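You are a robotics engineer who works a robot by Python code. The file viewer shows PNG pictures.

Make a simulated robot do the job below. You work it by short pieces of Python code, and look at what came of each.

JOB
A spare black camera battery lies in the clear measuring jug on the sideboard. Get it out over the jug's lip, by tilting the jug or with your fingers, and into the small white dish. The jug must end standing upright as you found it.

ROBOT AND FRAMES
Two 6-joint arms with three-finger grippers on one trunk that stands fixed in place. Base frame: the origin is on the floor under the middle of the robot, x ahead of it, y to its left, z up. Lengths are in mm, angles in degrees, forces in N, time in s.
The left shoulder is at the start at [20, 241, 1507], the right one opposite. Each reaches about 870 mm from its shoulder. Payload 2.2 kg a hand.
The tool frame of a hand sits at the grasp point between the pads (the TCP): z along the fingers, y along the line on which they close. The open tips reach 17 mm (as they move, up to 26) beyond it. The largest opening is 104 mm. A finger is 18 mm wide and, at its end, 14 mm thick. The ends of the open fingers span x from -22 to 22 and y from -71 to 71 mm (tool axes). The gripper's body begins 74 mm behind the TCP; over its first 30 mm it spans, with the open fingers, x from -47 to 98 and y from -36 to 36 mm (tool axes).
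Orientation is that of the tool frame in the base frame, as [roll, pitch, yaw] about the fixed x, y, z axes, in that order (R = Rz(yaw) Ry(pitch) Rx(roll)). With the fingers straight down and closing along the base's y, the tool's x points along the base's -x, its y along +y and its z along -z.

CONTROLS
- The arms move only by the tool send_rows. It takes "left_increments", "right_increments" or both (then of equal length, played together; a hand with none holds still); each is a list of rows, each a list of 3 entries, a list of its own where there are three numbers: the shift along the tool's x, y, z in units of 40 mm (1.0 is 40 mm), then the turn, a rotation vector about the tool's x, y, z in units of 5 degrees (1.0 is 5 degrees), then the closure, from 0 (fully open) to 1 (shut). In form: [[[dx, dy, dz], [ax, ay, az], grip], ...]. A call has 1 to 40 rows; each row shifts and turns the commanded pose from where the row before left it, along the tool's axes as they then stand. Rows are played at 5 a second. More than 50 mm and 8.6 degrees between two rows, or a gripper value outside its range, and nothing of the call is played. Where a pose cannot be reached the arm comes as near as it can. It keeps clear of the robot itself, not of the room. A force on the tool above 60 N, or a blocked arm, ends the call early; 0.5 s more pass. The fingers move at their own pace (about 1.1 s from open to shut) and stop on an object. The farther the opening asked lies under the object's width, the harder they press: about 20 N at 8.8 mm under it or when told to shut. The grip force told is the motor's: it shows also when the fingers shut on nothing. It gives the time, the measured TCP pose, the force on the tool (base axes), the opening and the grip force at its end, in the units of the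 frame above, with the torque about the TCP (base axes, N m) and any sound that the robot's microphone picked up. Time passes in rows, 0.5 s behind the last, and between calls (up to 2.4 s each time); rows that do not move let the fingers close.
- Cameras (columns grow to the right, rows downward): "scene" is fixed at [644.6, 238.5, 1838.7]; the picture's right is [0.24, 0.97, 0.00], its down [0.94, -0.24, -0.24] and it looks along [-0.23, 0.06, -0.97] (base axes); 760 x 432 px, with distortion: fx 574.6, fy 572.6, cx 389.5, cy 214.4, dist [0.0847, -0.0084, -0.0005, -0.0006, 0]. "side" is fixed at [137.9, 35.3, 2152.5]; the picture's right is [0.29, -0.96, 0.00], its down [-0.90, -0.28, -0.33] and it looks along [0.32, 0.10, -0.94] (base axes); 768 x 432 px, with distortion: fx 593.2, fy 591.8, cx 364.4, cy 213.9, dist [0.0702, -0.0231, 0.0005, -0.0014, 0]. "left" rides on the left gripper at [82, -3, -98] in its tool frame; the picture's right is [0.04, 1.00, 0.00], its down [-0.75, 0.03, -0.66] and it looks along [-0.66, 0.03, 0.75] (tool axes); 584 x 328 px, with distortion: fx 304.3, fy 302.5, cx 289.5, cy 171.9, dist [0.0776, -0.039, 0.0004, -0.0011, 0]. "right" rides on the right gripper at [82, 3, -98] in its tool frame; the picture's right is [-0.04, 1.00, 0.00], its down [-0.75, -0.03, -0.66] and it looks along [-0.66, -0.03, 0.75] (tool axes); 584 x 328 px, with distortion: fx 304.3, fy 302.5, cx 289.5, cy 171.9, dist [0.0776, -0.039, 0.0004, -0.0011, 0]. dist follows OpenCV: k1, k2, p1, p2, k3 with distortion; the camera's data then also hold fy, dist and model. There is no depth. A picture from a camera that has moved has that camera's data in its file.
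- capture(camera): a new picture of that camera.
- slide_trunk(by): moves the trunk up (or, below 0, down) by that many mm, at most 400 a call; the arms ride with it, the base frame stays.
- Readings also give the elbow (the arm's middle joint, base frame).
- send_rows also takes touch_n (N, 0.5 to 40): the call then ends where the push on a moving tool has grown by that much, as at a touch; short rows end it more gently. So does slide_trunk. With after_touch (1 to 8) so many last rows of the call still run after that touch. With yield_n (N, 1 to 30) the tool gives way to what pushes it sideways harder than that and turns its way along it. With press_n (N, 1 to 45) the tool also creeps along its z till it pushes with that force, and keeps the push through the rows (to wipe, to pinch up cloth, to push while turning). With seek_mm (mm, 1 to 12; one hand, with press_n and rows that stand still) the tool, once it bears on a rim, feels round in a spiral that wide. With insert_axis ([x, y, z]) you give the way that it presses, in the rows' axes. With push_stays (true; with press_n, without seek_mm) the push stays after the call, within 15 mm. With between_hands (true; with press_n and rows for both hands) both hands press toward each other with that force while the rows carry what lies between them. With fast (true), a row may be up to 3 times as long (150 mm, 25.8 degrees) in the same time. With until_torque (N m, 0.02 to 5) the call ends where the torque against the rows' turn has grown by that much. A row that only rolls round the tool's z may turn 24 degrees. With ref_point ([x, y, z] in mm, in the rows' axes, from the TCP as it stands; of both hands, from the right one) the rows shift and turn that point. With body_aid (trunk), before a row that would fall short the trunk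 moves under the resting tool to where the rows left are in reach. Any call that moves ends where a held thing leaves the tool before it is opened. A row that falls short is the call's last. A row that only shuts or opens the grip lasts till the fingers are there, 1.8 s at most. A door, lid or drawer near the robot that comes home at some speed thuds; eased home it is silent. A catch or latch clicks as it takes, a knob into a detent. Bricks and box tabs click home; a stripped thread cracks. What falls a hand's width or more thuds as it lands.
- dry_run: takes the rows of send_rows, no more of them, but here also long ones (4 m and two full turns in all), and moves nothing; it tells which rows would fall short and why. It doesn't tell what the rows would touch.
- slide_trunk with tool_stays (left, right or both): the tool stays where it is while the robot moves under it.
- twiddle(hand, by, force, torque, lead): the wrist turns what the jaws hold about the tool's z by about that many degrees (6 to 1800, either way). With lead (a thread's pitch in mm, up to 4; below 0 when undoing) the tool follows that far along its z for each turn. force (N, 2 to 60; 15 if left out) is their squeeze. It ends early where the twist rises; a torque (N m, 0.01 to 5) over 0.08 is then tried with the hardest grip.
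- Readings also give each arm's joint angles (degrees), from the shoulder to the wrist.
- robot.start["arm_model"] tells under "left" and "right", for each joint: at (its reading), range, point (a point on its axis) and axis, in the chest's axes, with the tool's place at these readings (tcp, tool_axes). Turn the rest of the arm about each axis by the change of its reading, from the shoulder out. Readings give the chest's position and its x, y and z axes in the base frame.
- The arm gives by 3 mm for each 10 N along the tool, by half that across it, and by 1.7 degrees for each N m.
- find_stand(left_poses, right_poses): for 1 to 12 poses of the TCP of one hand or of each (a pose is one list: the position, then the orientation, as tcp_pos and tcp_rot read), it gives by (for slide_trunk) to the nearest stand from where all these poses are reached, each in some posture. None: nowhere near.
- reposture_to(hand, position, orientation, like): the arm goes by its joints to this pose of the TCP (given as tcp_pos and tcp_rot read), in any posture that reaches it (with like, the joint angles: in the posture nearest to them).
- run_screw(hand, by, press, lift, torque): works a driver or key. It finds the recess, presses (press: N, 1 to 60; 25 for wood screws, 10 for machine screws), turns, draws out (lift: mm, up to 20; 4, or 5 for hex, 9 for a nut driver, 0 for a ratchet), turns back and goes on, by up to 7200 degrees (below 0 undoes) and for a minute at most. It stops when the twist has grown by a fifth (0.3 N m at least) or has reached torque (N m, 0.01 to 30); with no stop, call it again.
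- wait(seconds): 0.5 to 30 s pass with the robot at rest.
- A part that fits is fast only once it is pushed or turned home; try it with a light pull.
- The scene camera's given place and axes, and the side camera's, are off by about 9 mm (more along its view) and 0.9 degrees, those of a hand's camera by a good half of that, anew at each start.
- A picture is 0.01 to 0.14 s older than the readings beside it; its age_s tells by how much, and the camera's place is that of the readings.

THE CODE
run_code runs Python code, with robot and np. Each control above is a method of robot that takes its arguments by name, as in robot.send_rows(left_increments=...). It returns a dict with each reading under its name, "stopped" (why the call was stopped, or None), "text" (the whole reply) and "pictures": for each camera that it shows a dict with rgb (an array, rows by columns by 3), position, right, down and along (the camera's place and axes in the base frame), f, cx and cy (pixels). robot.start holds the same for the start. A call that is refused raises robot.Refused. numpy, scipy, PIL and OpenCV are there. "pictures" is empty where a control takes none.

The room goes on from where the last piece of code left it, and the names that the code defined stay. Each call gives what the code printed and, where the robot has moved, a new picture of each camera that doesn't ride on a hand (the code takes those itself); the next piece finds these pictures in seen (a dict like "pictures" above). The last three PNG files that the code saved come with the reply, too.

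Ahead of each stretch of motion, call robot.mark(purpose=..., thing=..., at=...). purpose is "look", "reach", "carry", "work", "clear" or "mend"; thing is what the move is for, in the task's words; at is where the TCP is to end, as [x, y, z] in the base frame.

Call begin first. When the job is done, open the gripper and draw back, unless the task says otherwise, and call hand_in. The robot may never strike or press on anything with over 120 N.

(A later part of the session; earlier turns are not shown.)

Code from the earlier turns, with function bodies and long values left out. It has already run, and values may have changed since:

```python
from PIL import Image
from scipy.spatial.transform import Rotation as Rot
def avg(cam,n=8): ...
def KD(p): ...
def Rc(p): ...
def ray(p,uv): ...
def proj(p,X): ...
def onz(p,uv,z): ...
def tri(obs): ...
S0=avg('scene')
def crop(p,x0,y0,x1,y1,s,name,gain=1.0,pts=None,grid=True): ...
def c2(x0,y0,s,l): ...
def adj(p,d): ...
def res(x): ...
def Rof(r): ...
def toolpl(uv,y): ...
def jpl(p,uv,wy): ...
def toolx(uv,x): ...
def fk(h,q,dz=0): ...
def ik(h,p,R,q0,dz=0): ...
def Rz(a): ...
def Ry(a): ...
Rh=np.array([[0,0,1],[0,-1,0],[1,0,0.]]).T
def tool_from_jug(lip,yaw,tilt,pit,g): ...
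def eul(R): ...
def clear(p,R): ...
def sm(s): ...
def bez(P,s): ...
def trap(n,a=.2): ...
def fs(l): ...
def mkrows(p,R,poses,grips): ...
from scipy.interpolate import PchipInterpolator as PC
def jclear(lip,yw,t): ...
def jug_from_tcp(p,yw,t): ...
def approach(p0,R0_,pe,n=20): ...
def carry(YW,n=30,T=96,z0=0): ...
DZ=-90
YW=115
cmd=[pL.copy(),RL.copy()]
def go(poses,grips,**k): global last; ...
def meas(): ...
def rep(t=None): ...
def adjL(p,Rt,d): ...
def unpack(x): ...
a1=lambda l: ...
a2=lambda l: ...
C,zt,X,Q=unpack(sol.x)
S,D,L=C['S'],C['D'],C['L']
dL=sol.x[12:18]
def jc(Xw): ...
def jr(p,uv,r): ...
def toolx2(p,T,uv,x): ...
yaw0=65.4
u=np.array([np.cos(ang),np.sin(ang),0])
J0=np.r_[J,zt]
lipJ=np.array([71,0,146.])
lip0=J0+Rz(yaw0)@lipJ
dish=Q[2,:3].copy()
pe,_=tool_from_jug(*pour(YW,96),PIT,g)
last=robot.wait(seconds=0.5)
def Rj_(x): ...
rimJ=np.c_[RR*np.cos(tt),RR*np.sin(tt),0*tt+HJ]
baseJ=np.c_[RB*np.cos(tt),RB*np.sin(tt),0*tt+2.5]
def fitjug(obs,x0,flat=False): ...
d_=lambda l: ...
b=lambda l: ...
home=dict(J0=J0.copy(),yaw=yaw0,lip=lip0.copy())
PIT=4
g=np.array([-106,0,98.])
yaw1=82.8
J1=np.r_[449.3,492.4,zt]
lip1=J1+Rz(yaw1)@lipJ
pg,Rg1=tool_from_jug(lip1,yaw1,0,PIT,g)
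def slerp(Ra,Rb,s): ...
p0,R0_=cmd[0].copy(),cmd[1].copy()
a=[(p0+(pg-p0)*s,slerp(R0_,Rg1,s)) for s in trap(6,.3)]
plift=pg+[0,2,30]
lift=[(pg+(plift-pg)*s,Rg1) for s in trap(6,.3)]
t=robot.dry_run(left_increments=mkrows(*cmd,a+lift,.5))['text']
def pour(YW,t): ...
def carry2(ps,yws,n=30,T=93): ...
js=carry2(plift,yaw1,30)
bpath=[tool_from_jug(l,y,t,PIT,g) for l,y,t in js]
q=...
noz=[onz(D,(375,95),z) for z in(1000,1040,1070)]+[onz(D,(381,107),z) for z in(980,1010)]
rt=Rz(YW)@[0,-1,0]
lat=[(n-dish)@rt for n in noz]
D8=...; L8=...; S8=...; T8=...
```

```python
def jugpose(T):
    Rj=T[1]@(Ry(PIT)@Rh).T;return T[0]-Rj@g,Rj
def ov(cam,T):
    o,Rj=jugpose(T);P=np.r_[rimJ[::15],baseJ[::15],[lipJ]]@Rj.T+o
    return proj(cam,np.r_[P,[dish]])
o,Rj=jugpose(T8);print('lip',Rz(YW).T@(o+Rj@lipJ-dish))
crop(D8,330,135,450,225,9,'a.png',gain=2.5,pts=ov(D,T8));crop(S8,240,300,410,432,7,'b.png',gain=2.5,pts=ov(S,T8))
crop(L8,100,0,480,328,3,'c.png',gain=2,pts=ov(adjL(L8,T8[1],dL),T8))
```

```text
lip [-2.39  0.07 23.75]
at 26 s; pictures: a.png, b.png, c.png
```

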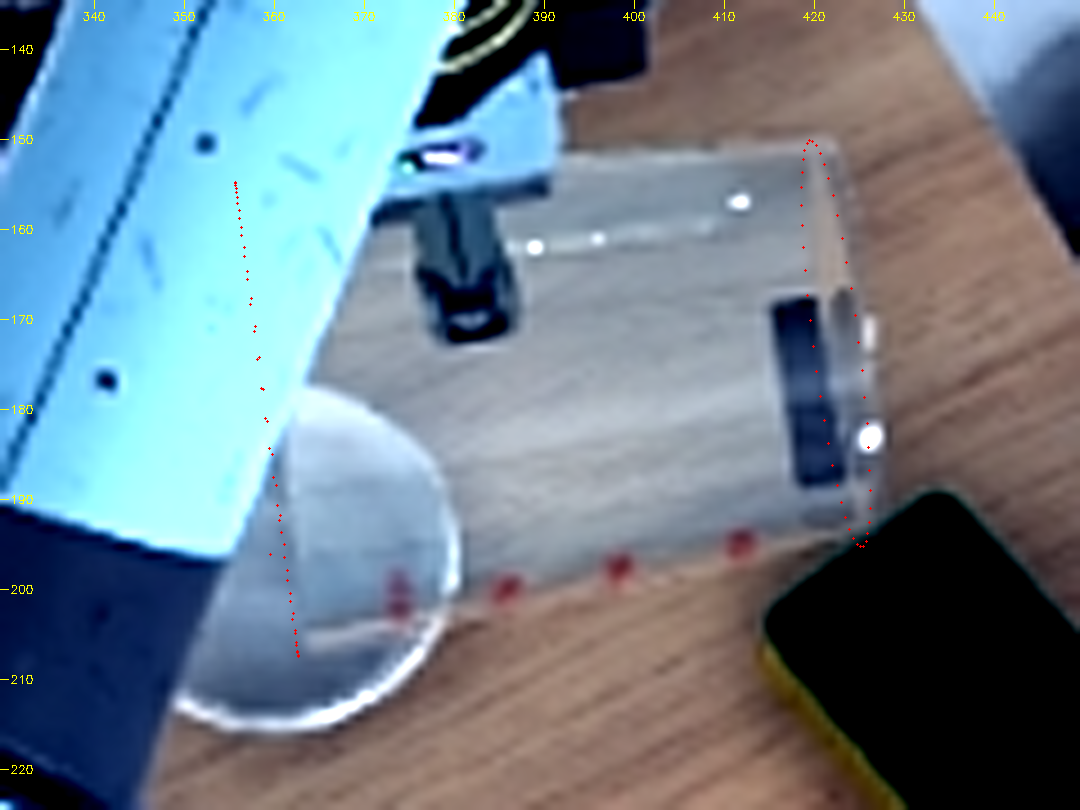

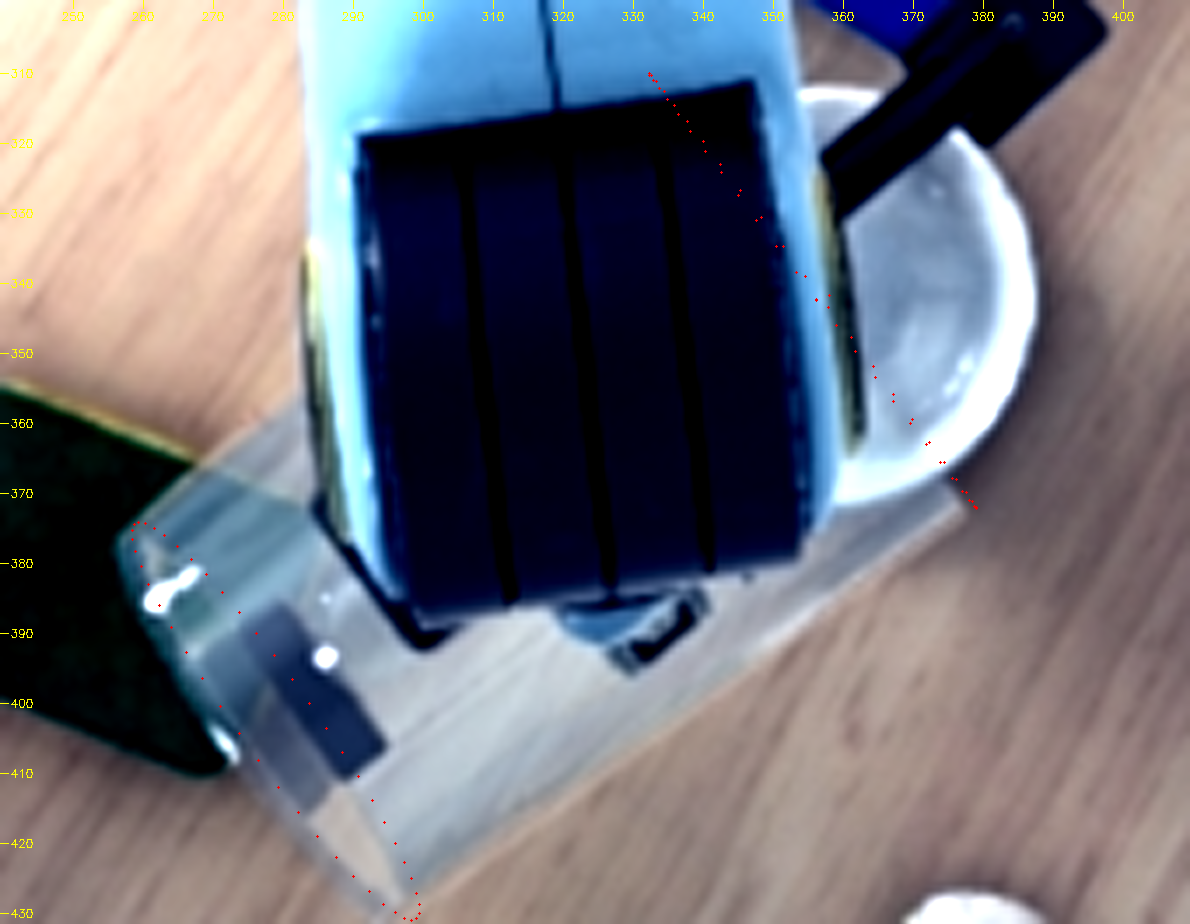

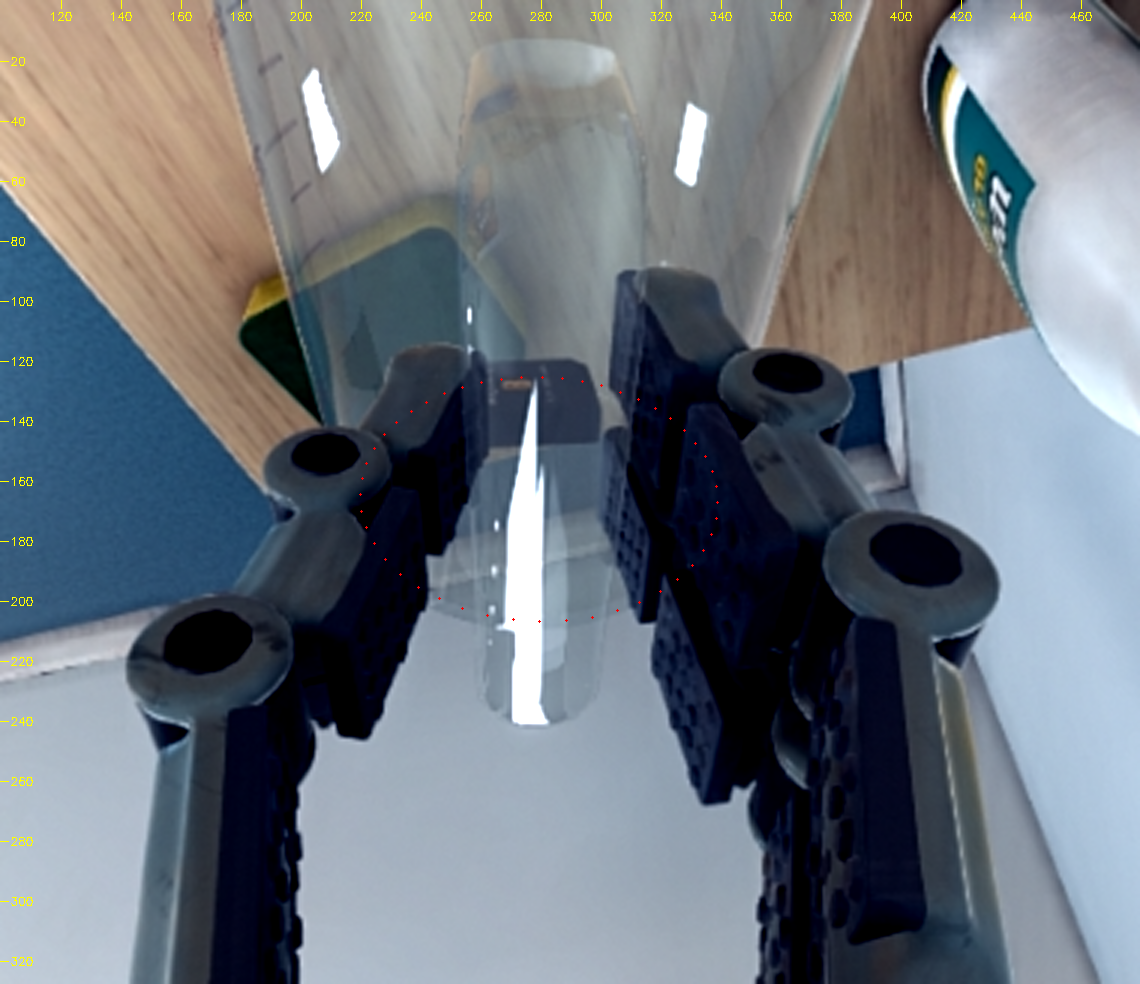

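```python
def pour(YW,t): return (dish+Rz(YW)@[np.interp(t,[93,101],[-2,-20]),np.interp(t,[93,101],[0,1.5]),np.interp(t,[93,101],[24,8])],YW,t)
ts=[93.6,94.8,96.2,97.6,99,100.1,101]+list(np.arange(101.6,112.5,.6))
a=[tool_from_jug(*pour(YW,t),PIT,g) for t in ts]
robot.mark(purpose='work',thing='tilt the jug so the battery slides over its lip into the small white dish',at=a[-1][0].tolist())
go(a,1.0);tnow=ts[-1]
T9=meas();L9=avg('left',3);S9=avg('scene',3);D9=avg('side',3)
crop(L9,0,0,584,328,2,'a.png',gain=1.5);crop(D9,330,135,450,225,9,'b.png',gain=2,pts=ov(D,T9));crop(S9,240,300,410,432,6,'c.png',gain=2,pts=ov(S,T9))
```

```text
{'stopped': None, 'time_s': 31.4, 'left_tcp_pos': [622.0, 191.4, 1023.7], 'left_tcp_rot': [180.0, 26.1, 114.8], 'left_wrist_force': [0.3, 1.1, -2.1], 'left_wrist_torque': [0.09, 0.05, -0.02], 'left_gripper_width': 19.4, 'left_finger_force': 20.1, 'left_joint angles': [40.7, 3.9, 0.0, 61.9, 27.0, -91.3, -64.1], 'left_elbow': [264.7, 265.8, 1177.5], "left joints allow a turn about the tool's z of": [100.0, -230.0], 'chest position': [2.4, -0.3, 1416.5]}
["left joints allow a turn about the tool's z of: [100.0, -230.0]"]
err [-0.36 -2.37  0.01] [ 0.27  0.13 -0.2 ]
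at 31 s; pictures: scene, side, a.png, b.png, c.png
```

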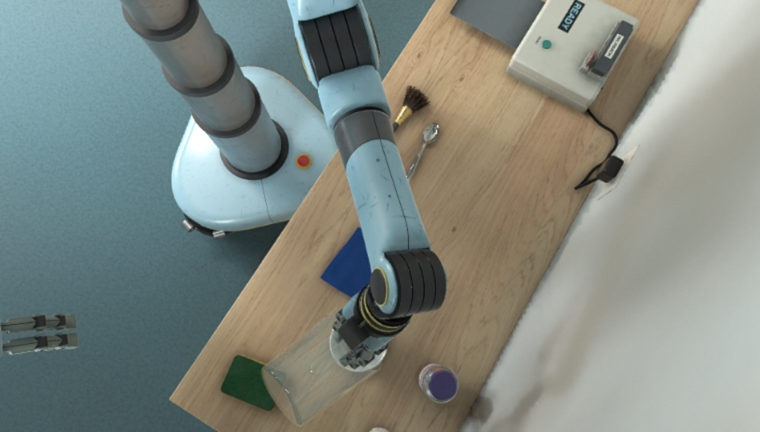

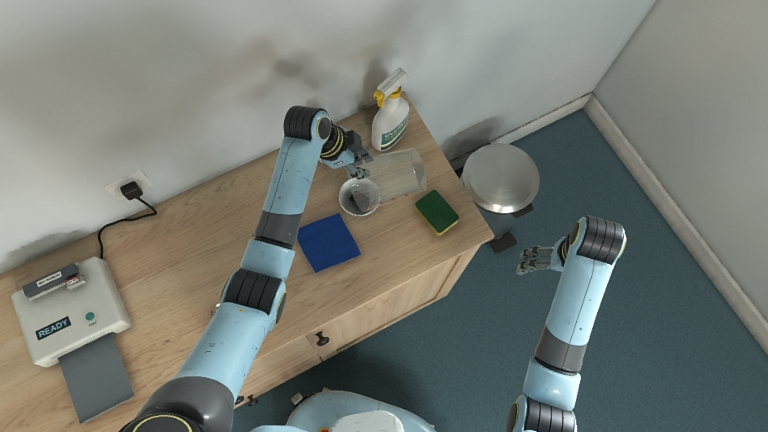

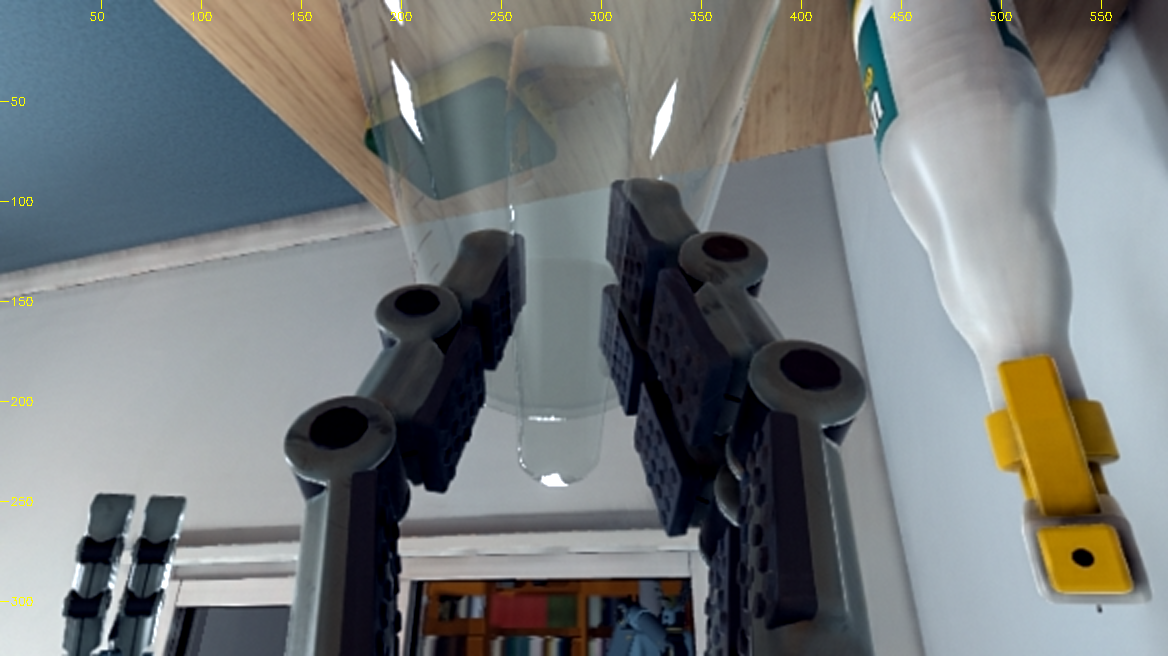

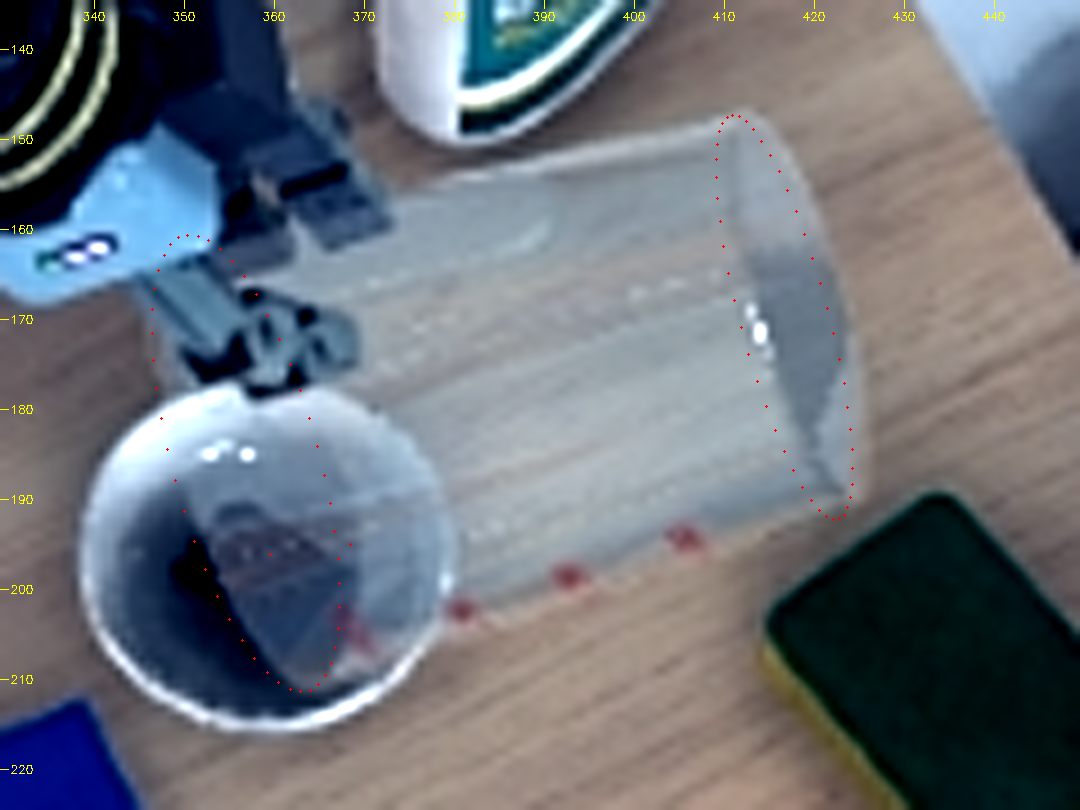

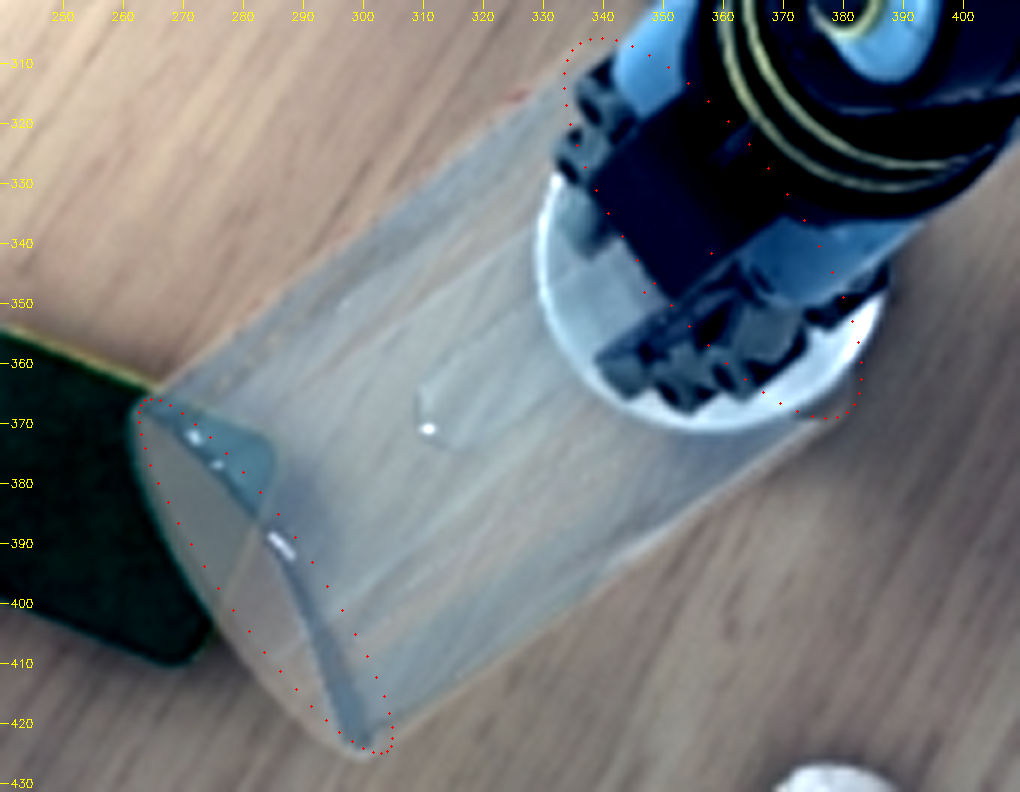

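```python
print('battery rel. dish',onz(D,(358.5,200.5),zt+12)-dish)
ph,Rhm=tool_from_jug(home['lip'],home['yaw'],0,PIT,g);print(ph)
ps=cmd[0].copy();pe2=ph+[0,0,8]
def back(n=32):
    out=[]
    for s in trap(n):
        kk=[0,.15,.35,.55,.72,.87,1]
        t=tnow*PC(kk,[1,.86,.62,.36,.15,.02,0])(s);f=PC(kk,[0,.11,.41,.73,.91,.985,1])(s);fx=PC(kk,[0,.11,.39,.68,.88,.985,1])(s)
        z=PC(kk,[ps[2],1040,1041,1018,982,940,pe2[2]])(s)
        p=np.r_[ps[:2]+(pe2-ps)[:2]*[fx,f],z];yw=YW+(home['yaw']-YW)*PC(kk,[0,.08,.3,.58,.83,.98,1])(s)
        out.append((jug_from_tcp(p,yw,t),float(yw),float(t)))
    return out
js=back();bp=[tool_from_jug(l,y,t,PIT,g) for l,y,t in js]
q=np.array(last['left_joint angles'])
for j,(p,R) in zip(js,bp):
    q,e=ik('left',p,R,q,DZ);print(p.round(),q.round(),round(e,1),round(j[2]),j[0].round(),jclear(*j))
print(robot.dry_run(left_increments=mkrows(*cmd,bp+[(ph-[0,0,3],Rhm)],1))['text'])
```

```text
battery rel. dish [ -3.53   1.57 -22.63]
[443.77 412.82 897.12]
[ 622.  194. 1024.] [ 41.   4.   0.  61.  27. -91. -64.] 0.0 112 [631. 174. 842.] {'tab': 43, 'dish': 9, 'can': 59, 'spr': 38, 'wall': 151}
[ 621.  195. 1026.] [ 41.   4.   0.  61.  26. -92. -64.] 0.0 111 [629. 177. 843.] {'tab': 44, 'dish': 10, 'can': 58, 'spr': 38, 'wall': 150}
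[ 620.  197. 1028.] [ 41.   4.   0.  62.  25. -93. -64.] 0.0 110 [626. 183. 845.] {'tab': 46, 'dish': 12, 'can': 56, 'spr': 40, 'wall': 149}
[ 618.  199. 1031.] [ 42.   3.   0.  62.  23. -95. -64.] 0.0 108 [621. 192. 848.] {'tab': 49, 'dish': 14, 'can': 53, 'spr': 42, 'wall': 147}
[ 614.  204. 1035.] [ 42.   3.   0.  63.  20. -97. -65.] 0.0 105 [614. 205. 851.] {'tab': 52, 'dish': 18, 'can': 50, 'spr': 45, 'wall': 145}
[ 609.  210. 1038.] [  43.    2.    0.   63.   16. -100.  -65.] 0.0 101 [604. 221. 855.] {'tab': 56, 'dish': 22, 'can': 48, 'spr': 50, 'wall': 142}
[ 603.  218. 1040.] [  43.    2.    0.   64.   12. -103.  -67.] 0.0 97 [593. 243. 859.] {'tab': 59, 'dish': 26, 'can': 47, 'spr': 56, 'wall': 137}
[ 595.  227. 1040.] [  43.    1.    0.   64.    7. -105.  -69.] 0.0 92 [581. 267. 862.] {'tab': 63, 'dish': 40, 'can': 50, 'spr': 64, 'wall': 132}
[ 586.  240. 1041.] [  43.    0.    0.   65.    1. -108.  -72.] 0.0 87 [569. 294. 866.] {'tab': 67, 'dish': 44, 'can': 56, 'spr': 77, 'wall': 125}
[ 576.  253. 1041.] [  41.   -0.    0.   67.   -5. -110.  -76.] 0.0 82 [556. 324. 873.] {'tab': 72, 'dish': 37, 'can': 62, 'spr': 95, 'wall': 118}
[ 565.  268. 1041.] [  40.   -1.    0.   69.  -11. -111.  -80.] 0.0 76 [545. 355. 881.] {'tab': 66, 'dish': 31, 'can': 70, 'spr': 115, 'wall': 109}
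[ 554.  281. 1041.] [  38.   -2.    0.   72.  -18. -112.  -85.] 0.0 71 [535. 384. 890.] {'tab': 61, 'dish': 35, 'can': 79, 'spr': 135, 'wall': 100}
[ 544.  295. 1040.] [  36.   -3.    0.   74.  -25. -112.  -89.] 0.0 65 [528. 412. 900.] {'tab': 57, 'dish': 54, 'can': 89, 'spr': 157, 'wall': 91}
[ 534.  310. 1037.] [  34.   -3.    0.   76.  -31. -110.  -94.] 0.0 59 [521. 441. 909.] {'tab': 52, 'dish': 76, 'can': 99, 'spr': 180, 'wall': 80}
[ 523.  324. 1032.] [  30.   -4.    0.   79.  -38. -108.  -98.] 0.0 53 [517. 468. 918.] {'tab': 48, 'dish': 96, 'can': 112, 'spr': 203, 'wall': 70}
[ 513.  338. 1026.] [  27.   -5.    0.   81.  -44. -104. -101.] 0.0 48 [514. 493. 927.] {'tab': 44, 'dish': 115, 'can': 125, 'spr': 225, 'wall': 60}
[ 503.  351. 1020.] [  23.   -5.    0.   83.  -50. -100. -103.] 0.0 42 [512. 514. 937.] {'tab': 42, 'dish': 133, 'can': 140, 'spr': 247, 'wall': 50}
[ 494.  361. 1013.] [  20.   -6.    0.   84.  -55.  -95. -104.] 0.0 36 [512. 531. 947.] {'tab': 42, 'dish': 151, 'can': 155, 'spr': 266, 'wall': 42}
[ 485.  372. 1006.] [  16.   -6.    0.   85.  -60.  -89. -104.] 0.0 31 [513. 546. 957.] {'tab': 42, 'dish': 169, 'can': 169, 'spr': 284, 'wall': 34}
[477. 381. 997.] [  12.   -6.    0.   85.  -65.  -84. -102.] 0.0 25 [514. 558. 966.] {'tab': 43, 'dish': 186, 'can': 182, 'spr': 300, 'wall': 27}
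[469. 389. 988.] [  9.  -6.   0.  85. -70. -79. -99.] 0.0 20 [515. 566. 973.] {'tab': 43, 'dish': 200, 'can': 194, 'spr': 314, 'wall': 22}
[463. 395. 978.] [  6.  -5.   0.  83. -75. -74. -95.] 0.0 15 [517. 571. 978.] {'tab': 44, 'dish': 212, 'can': 202, 'spr': 324, 'wall': 19}
[457. 401. 968.] [  4.  -5.   0.  81. -81. -71. -90.] 0.0 10 [518. 573. 983.] {'tab': 44, 'dish': 223, 'can': 210, 'spr': 334, 'wall': 17}
[451. 405. 957.] [  3.  -4.   0.  78. -87. -68. -84.] 0.0 6 [518. 574. 985.] {'tab': 43, 'dish': 232, 'can': 214, 'spr': 339, 'wall': 16}
[447. 409. 945.] [  2.  -3.   0.  74. -91. -67. -78.] 0.0 3 [518. 573. 984.] {'tab': 40, 'dish': 238, 'can': 215, 'spr': 340, 'wall': 17}
[446. 410. 934.] [  3.  -3.   0.  71. -94. -66. -74.] 0.0 2 [518. 573. 977.] {'tab': 33, 'dish': 240, 'can': 216, 'spr': 341, 'wall': 17}
[445. 412. 925.] [  3.  -3.   0.  68. -96. -67. -71.] 0.0 1 [518. 574. 971.] {'tab': 26, 'dish': 242, 'can': 216, 'spr': 342, 'wall': 17}
[444. 412. 918.] [  4.  -2.   0.  65. -97. -67. -69.] 0.0 0 [518. 574. 965.] {'tab': 20, 'dish': 243, 'can': 216, 'spr': 342, 'wall': 17}
[444. 413. 912.] [  4.  -2.   0.  63. -98. -67. -67.] 0.0 0 [517. 574. 960.] {'tab': 15, 'dish': 243, 'can': 217, 'spr': 342, 'wall': 17}
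[444. 413. 908.] [  5.  -2.   0.  62. -98. -67. -66.] 0.0 0 [517. 574. 956.] {'tab': 11, 'dish': 243, 'can': 217, 'spr': 342, 'wall': 17}
[444. 413. 906.] [  5.  -2.   0.  61. -98. -67. -66.] 0.0 0 [517. 574. 954.] {'tab': 9, 'dish': 243, 'can': 217, 'spr': 342, 'wall': 17}
[444. 413. 905.] [  5.  -2.   0.  61. -99. -67. -65.] 0.0 0 [517. 574. 953.] {'tab': 8, 'dish': 243, 'can': 217, 'spr': 342, 'wall': 17}
every row is in reach
at 31 s; pictures: scene, side
```

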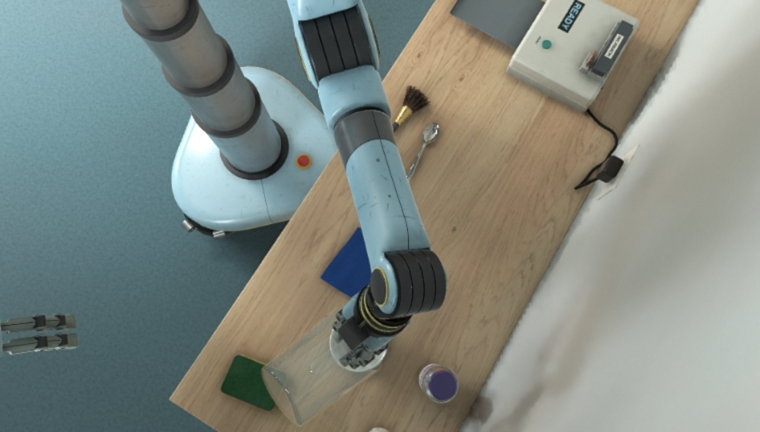

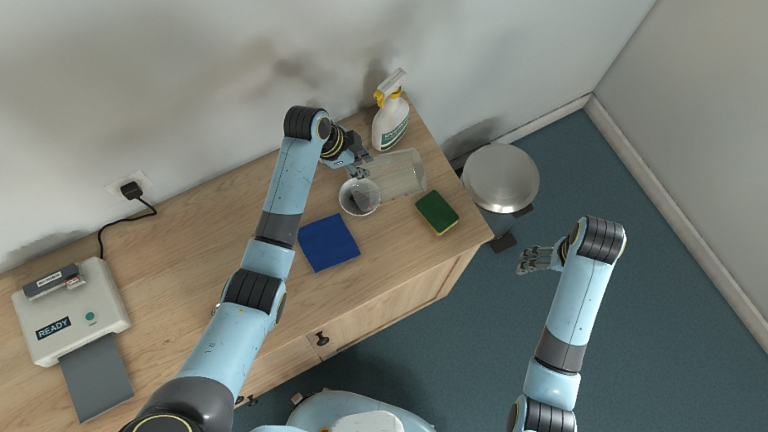

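```python
robot.mark(purpose='carry',thing='clear measuring jug',at=ph.tolist())
go(bp,1.0)
TA=meas();LA=avg('left',4);SA=avg('scene',6);DA=avg('side',4)
crop(LA,100,0,480,328,3,'a.png',gain=2,pts=ov(adjL(LA,TA[1],dL),TA));crop(SA,445,160,590,270,8,'b.png',gain=3,pts=ov(S,TA));crop(SA,315,300,405,385,9,'c.png')
```

```text
{'stopped': None, 'time_s': 38.0, 'left_tcp_pos': [443.8, 410.3, 905.9], 'left_tcp_rot': [-179.0, -86.1, 64.3], 'left_wrist_force': [-0.3, 0.5, -0.7], 'left_wrist_torque': [-0.13, 0.04, 0.05], 'left_gripper_width': 19.4, 'left_finger_force': 19.9, 'left_joint angles': [4.7, -2.6, 0.0, 61.5, -98.8, -67.1, -65.7], 'left_elbow': [79.5, 226.7, 1077.4], "left joints allow a turn about the tool's z of": [100.0, -230.0], 'chest position': [2.1, -0.1, 1416.5]}
["left joints allow a turn about the tool's z of: [100.0, -230.0]"]
err [ 0.03 -2.52  0.78] [ 0.12  0.02 -0.1 ]
at 38 s; pictures: scene, side, a.png, b.png, c.png
```

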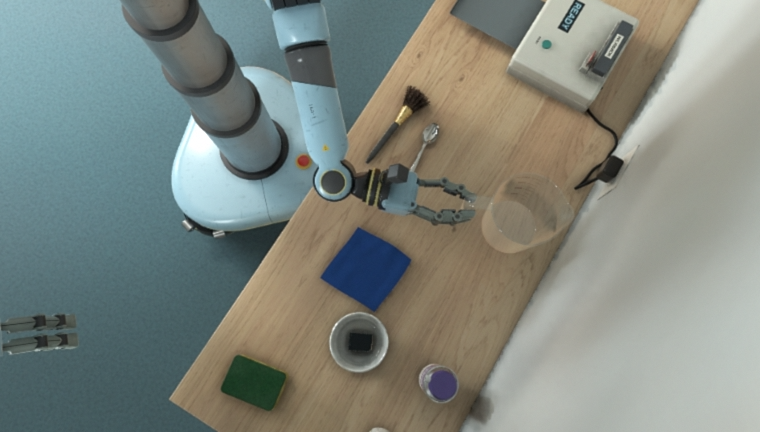

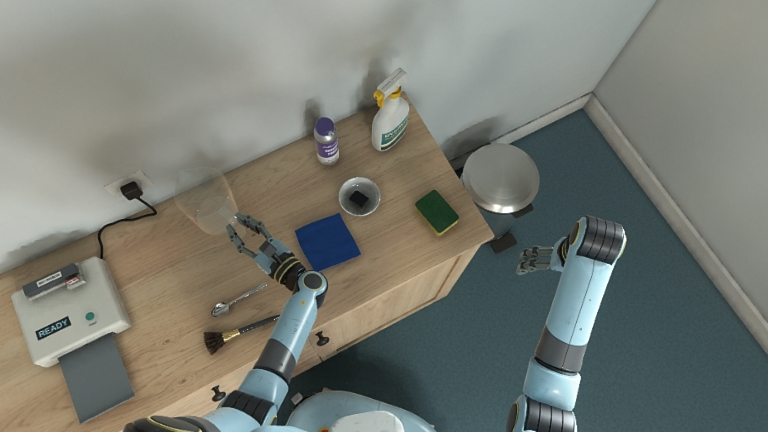

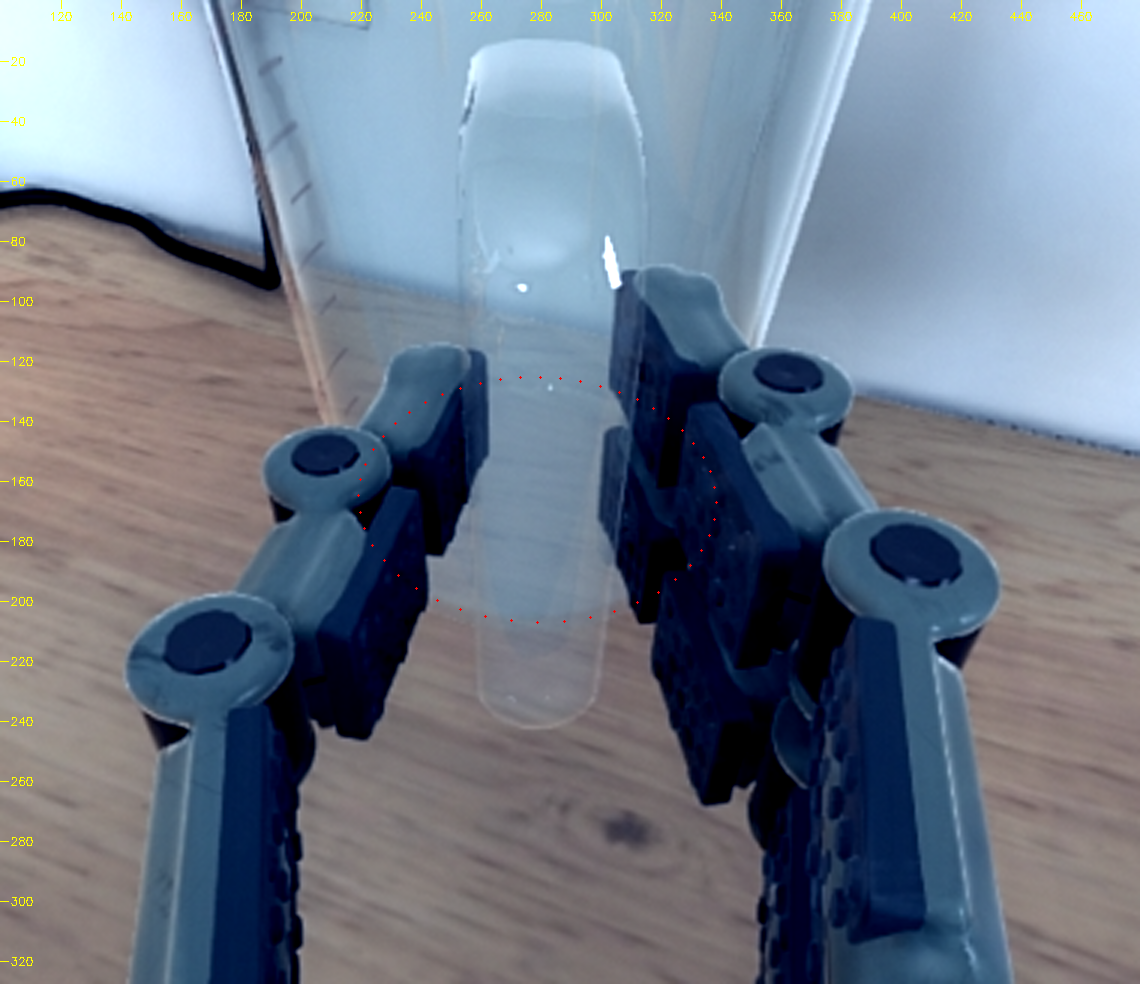

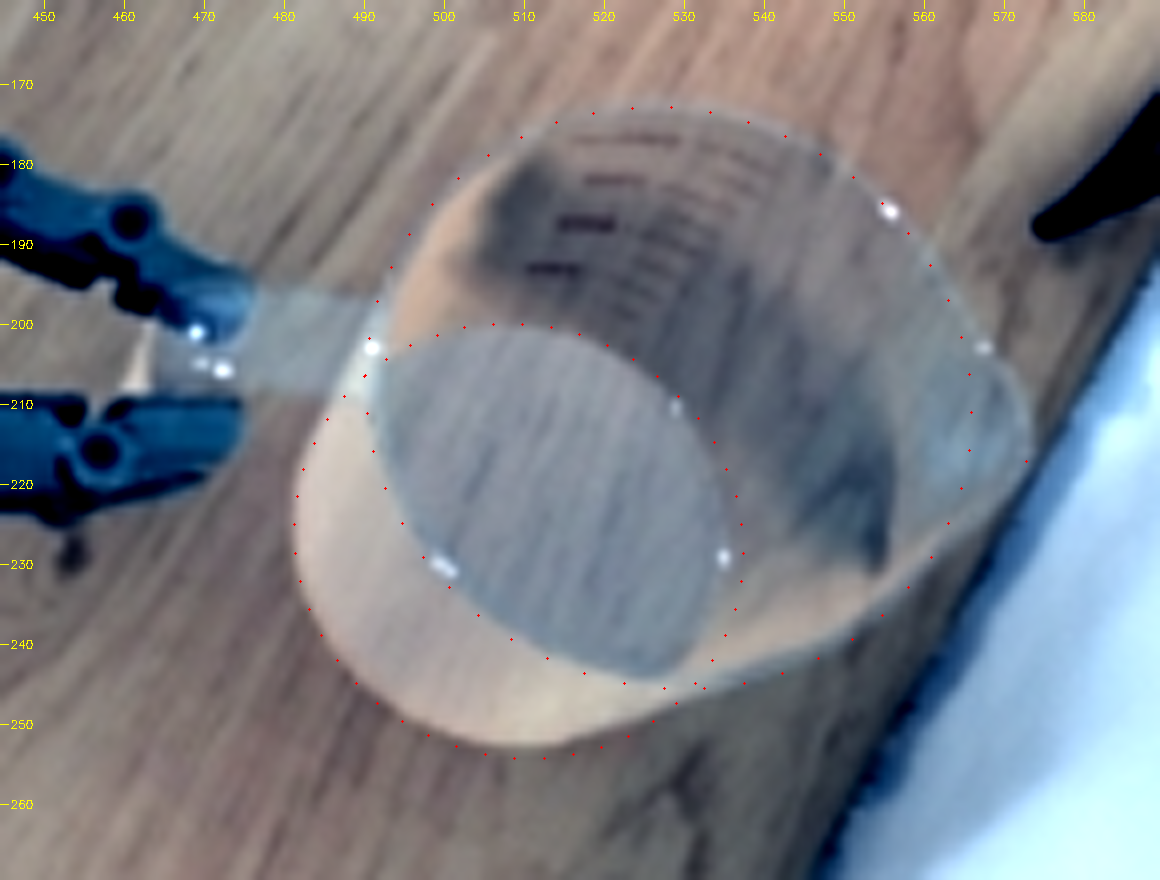

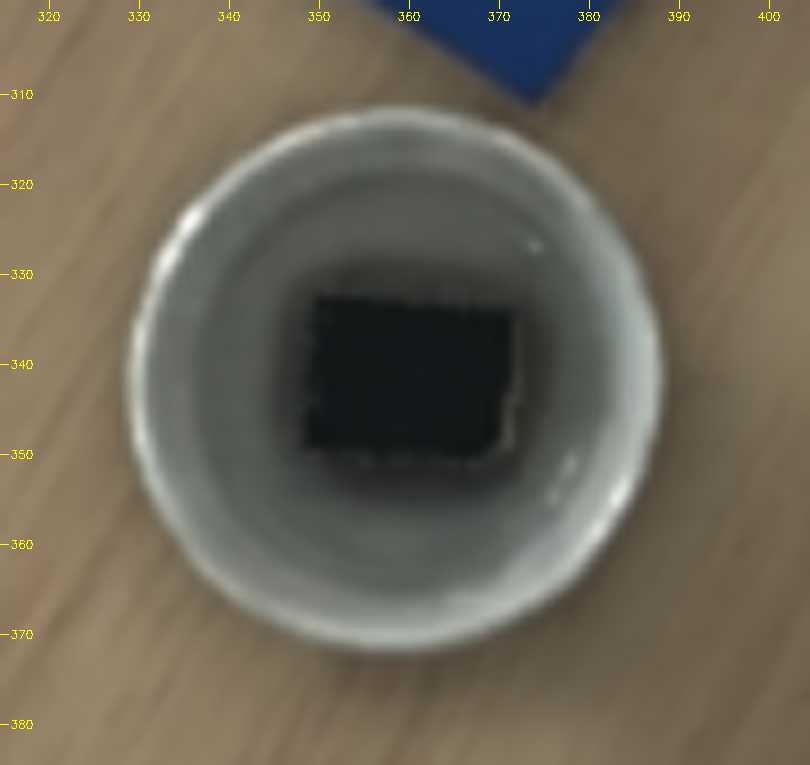

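```python
p0=cmd[0].copy();pd=ph+[0.3,1.2,-1.0]
robot.mark(purpose='carry',thing='clear measuring jug',at=pd.tolist())
go([(p0+(pd-p0)*s,Rhm) for s in(.3,.6,.85,1,1,1)],1.0)
if last['left_mean force'][2]>-0.8:
    pr=pd-48*u+[0,0,105]
    a=[(pd,Rhm)]*2+[(bez([pd,pd-40*u+[0,0,5],pr-[0,0,70],pr],s),slerp(Rhm,Rz(yaw0)@Ry(14)@Rh,s)) for s in trap(10,.3)]
    gr=[.74,.58,.42,.26,.1]+[0]*7
    t=robot.dry_run(left_increments=mkrows(*cmd,a,gr))['text'];print(t)
    if 'every row' in t:
        robot.mark(purpose='clear',thing='clear measuring jug',at=pr.tolist())
        go(a,gr)
SB=avg('scene',6);LB=avg('left',4)
crop(SB,445,160,590,270,8,'a.png',gain=3,pts=proj(S,np.r_[rimJ[::15],baseJ[::15],[lipJ]]@Rz(yaw0).T+home['J0']));crop(LB,0,0,584,328,2,'b.png',gain=1.5)
Image.fromarray(np.clip(np.abs(SB['f32']-S0['f32'])*4,0,255).astype(np.uint8)).resize((1520,864)).save('c.png')
```

```text
{'stopped': None, 'time_s': 39.3, 'left_tcp_pos': [444.1, 410.9, 897.0], 'left_tcp_rot': [178.6, -86.6, 66.9], 'left_wrist_force': [-0.3, 0.2, 2.3], 'left_mean force': [-0.46, -0.06, 1.18], 'left_wrist_torque': [0.19, -0.19, 0.03], 'left_gripper_width': 19.4, 'left_finger_force': 19.6, 'left_joint angles': [6.0, -2.3, 0.0, 57.7, -100.3, -67.8, -62.6], 'left_elbow': [84.7, 228.5, 1081.1], "left joints allow a turn about the tool's z of": [110.0, -230.0], 'chest position': [1.7, 0.9, 1416.5]}
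["left joints allow a turn about the tool's z of: [110.0, -230.0]"]
err [ 0.03 -3.12  0.88] [ 0.51 -0.33  0.1 ]
left hand would fall short: row 10, 11, 12 (row 10: the arm would meet the robot's body; short by 13.0 mm and 1.0 degrees; the last pose is in reach with the trunk moved by 50.0 mm; with body_aid the robot looks for a place from which the rows are in reach)
at 39 s; pictures: scene, side, a.png, b.png, c.png
```

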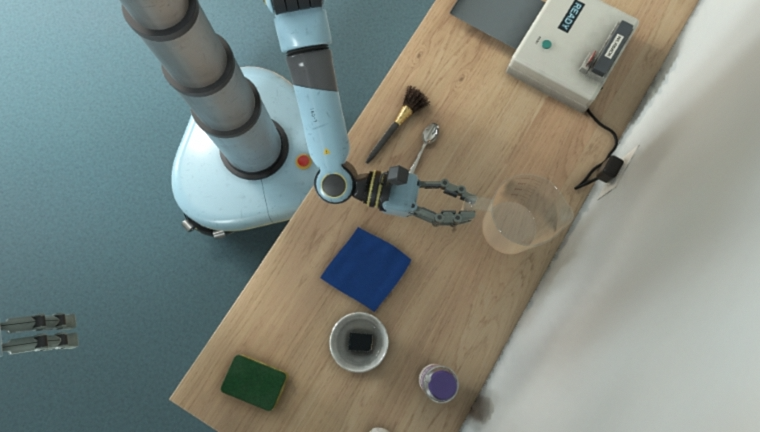

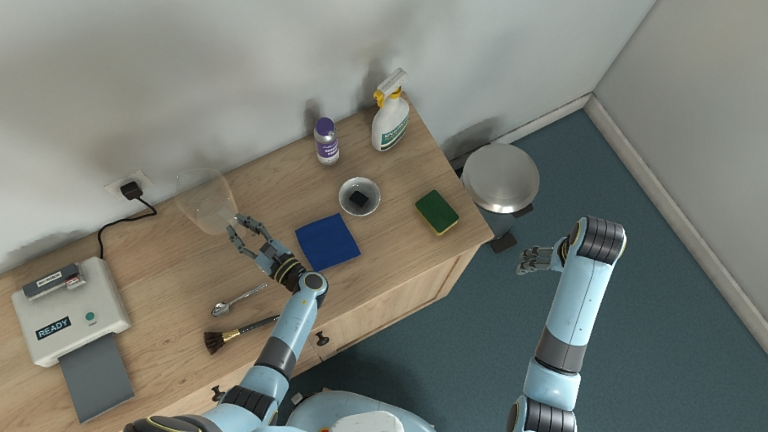

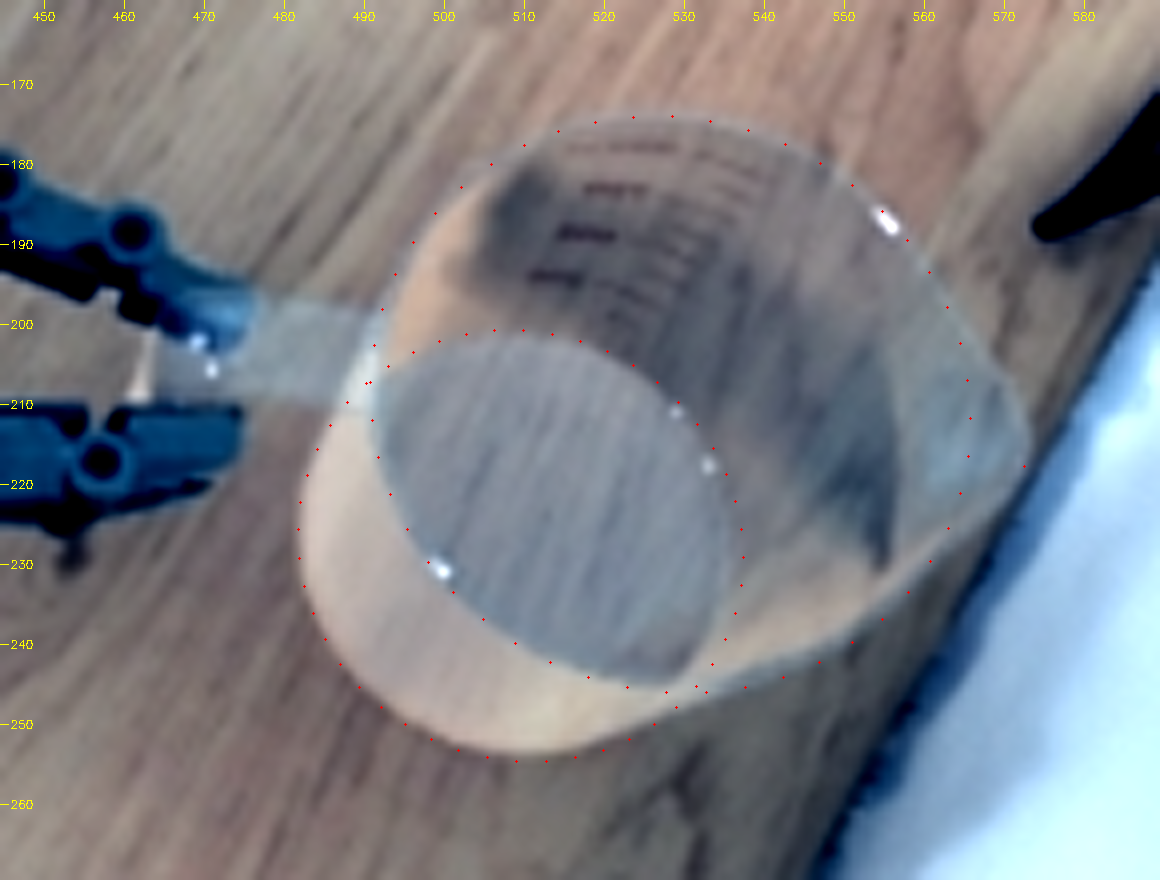

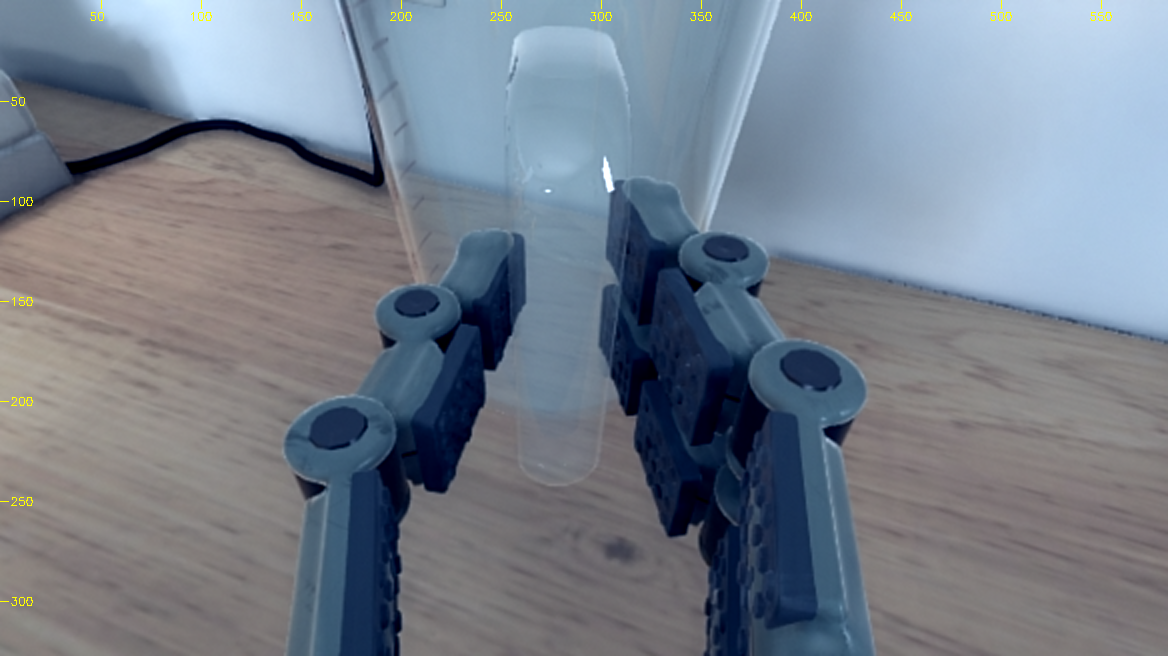

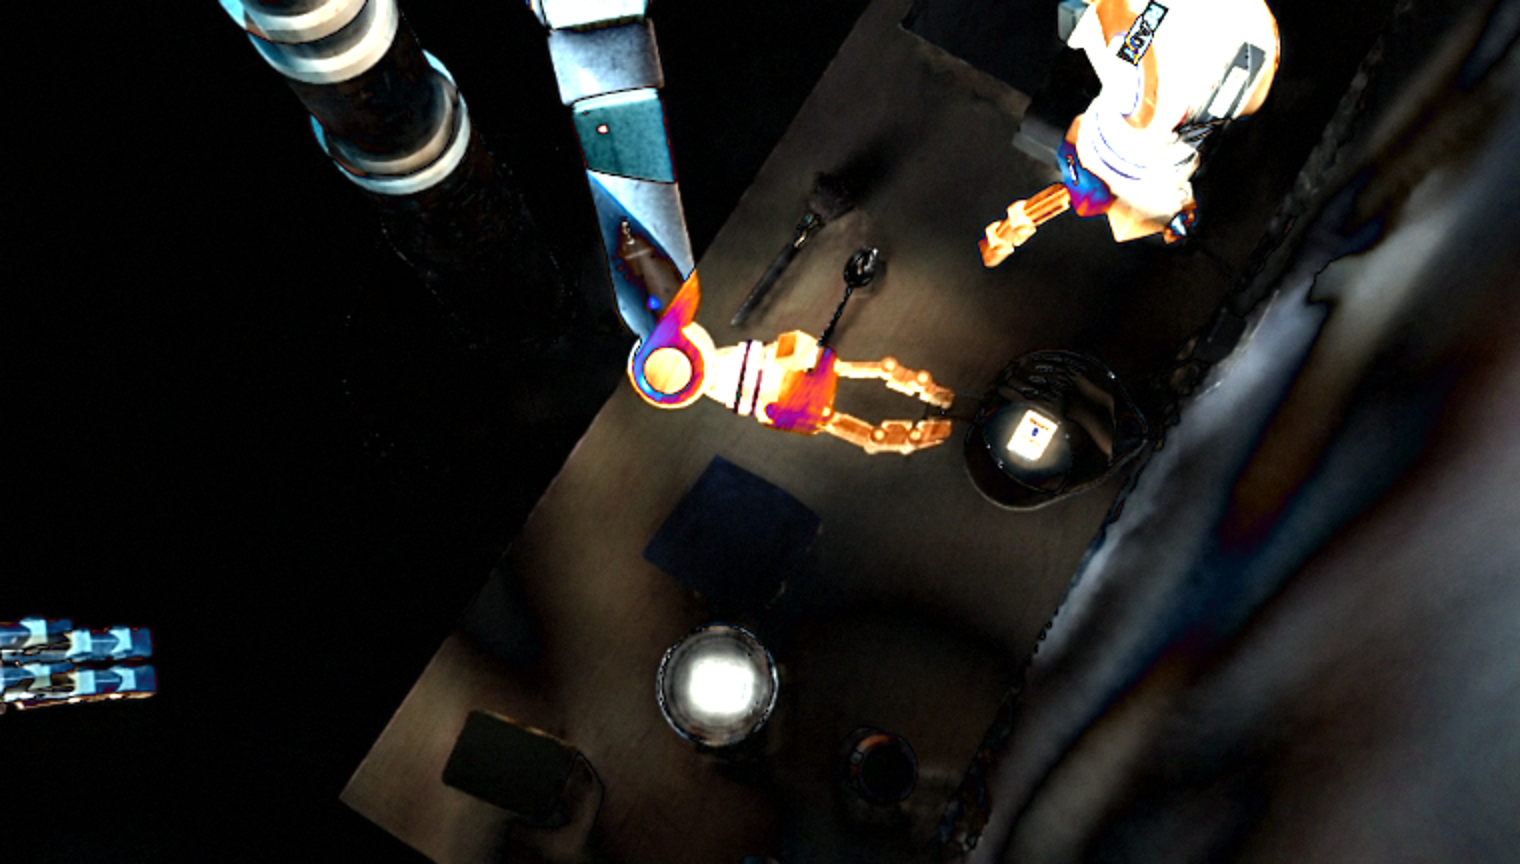

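```python
pr=pd-36*u+[-12,0,150]
a=[(pd,Rhm)]*2+[(bez([pd,pd-34*u+[0,0,8],pr-[0,0,90],pr],s),slerp(Rhm,Rz(yaw0-12)@Ry(32)@Rh,s)) for s in trap(12,.3)]
gr=[.74,.58,.42,.26,.1]+[0]*9
print([clear(*x)[0] for x in a])
t=robot.dry_run(left_increments=mkrows(*cmd,a,gr))['text'];print(t)
if 'every row' in t:
    robot.mark(purpose='clear',thing='clear measuring jug',at=pr.tolist())
    go(a,gr)
SB=avg('scene',6);LB=avg('left',4)
crop(SB,310,160,590,385,4,'a.png',gain=2,pts=proj(S,np.r_[rimJ[::15],baseJ[::15],[lipJ]]@Rz(yaw0).T+home['J0']));crop(LB,0,0,584,328,2,'b.png',gain=1.5)
```

```text
[17, 17, 19, 23, 29, 37, 42, 47, 54, 66, 78, 88, 95, 98]
every row is in reach
{'stopped': None, 'time_s': 43.3, 'left_tcp_pos': [417.6, 379.1, 1046.2], 'left_tcp_rot': [-179.5, -58.3, 52.9], 'left_wrist_force': [-0.9, -0.3, 0.9], 'left_wrist_torque': [0.0, 0.0, 0.01], 'left_gripper_width': 104.1, 'left_finger_force': 0.1, 'left_joint angles': [-7.8, -1.9, 0.0, 119.1, -47.0, -72.9, -129.5], 'left_elbow': [2.4, 233.2, 1074.4], "left joints allow a turn about the tool's z of": [40.0, -300.0], 'chest position': [1.9, 1.0, 1416.5]}
["left joints allow a turn about the tool's z of: [40.0, -300.0]"]
err [ 0.51 -2.19  0.08] [ 0.4   0.03 -0.08]
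at 43 s; pictures: scene, side, a.png, b.png
```

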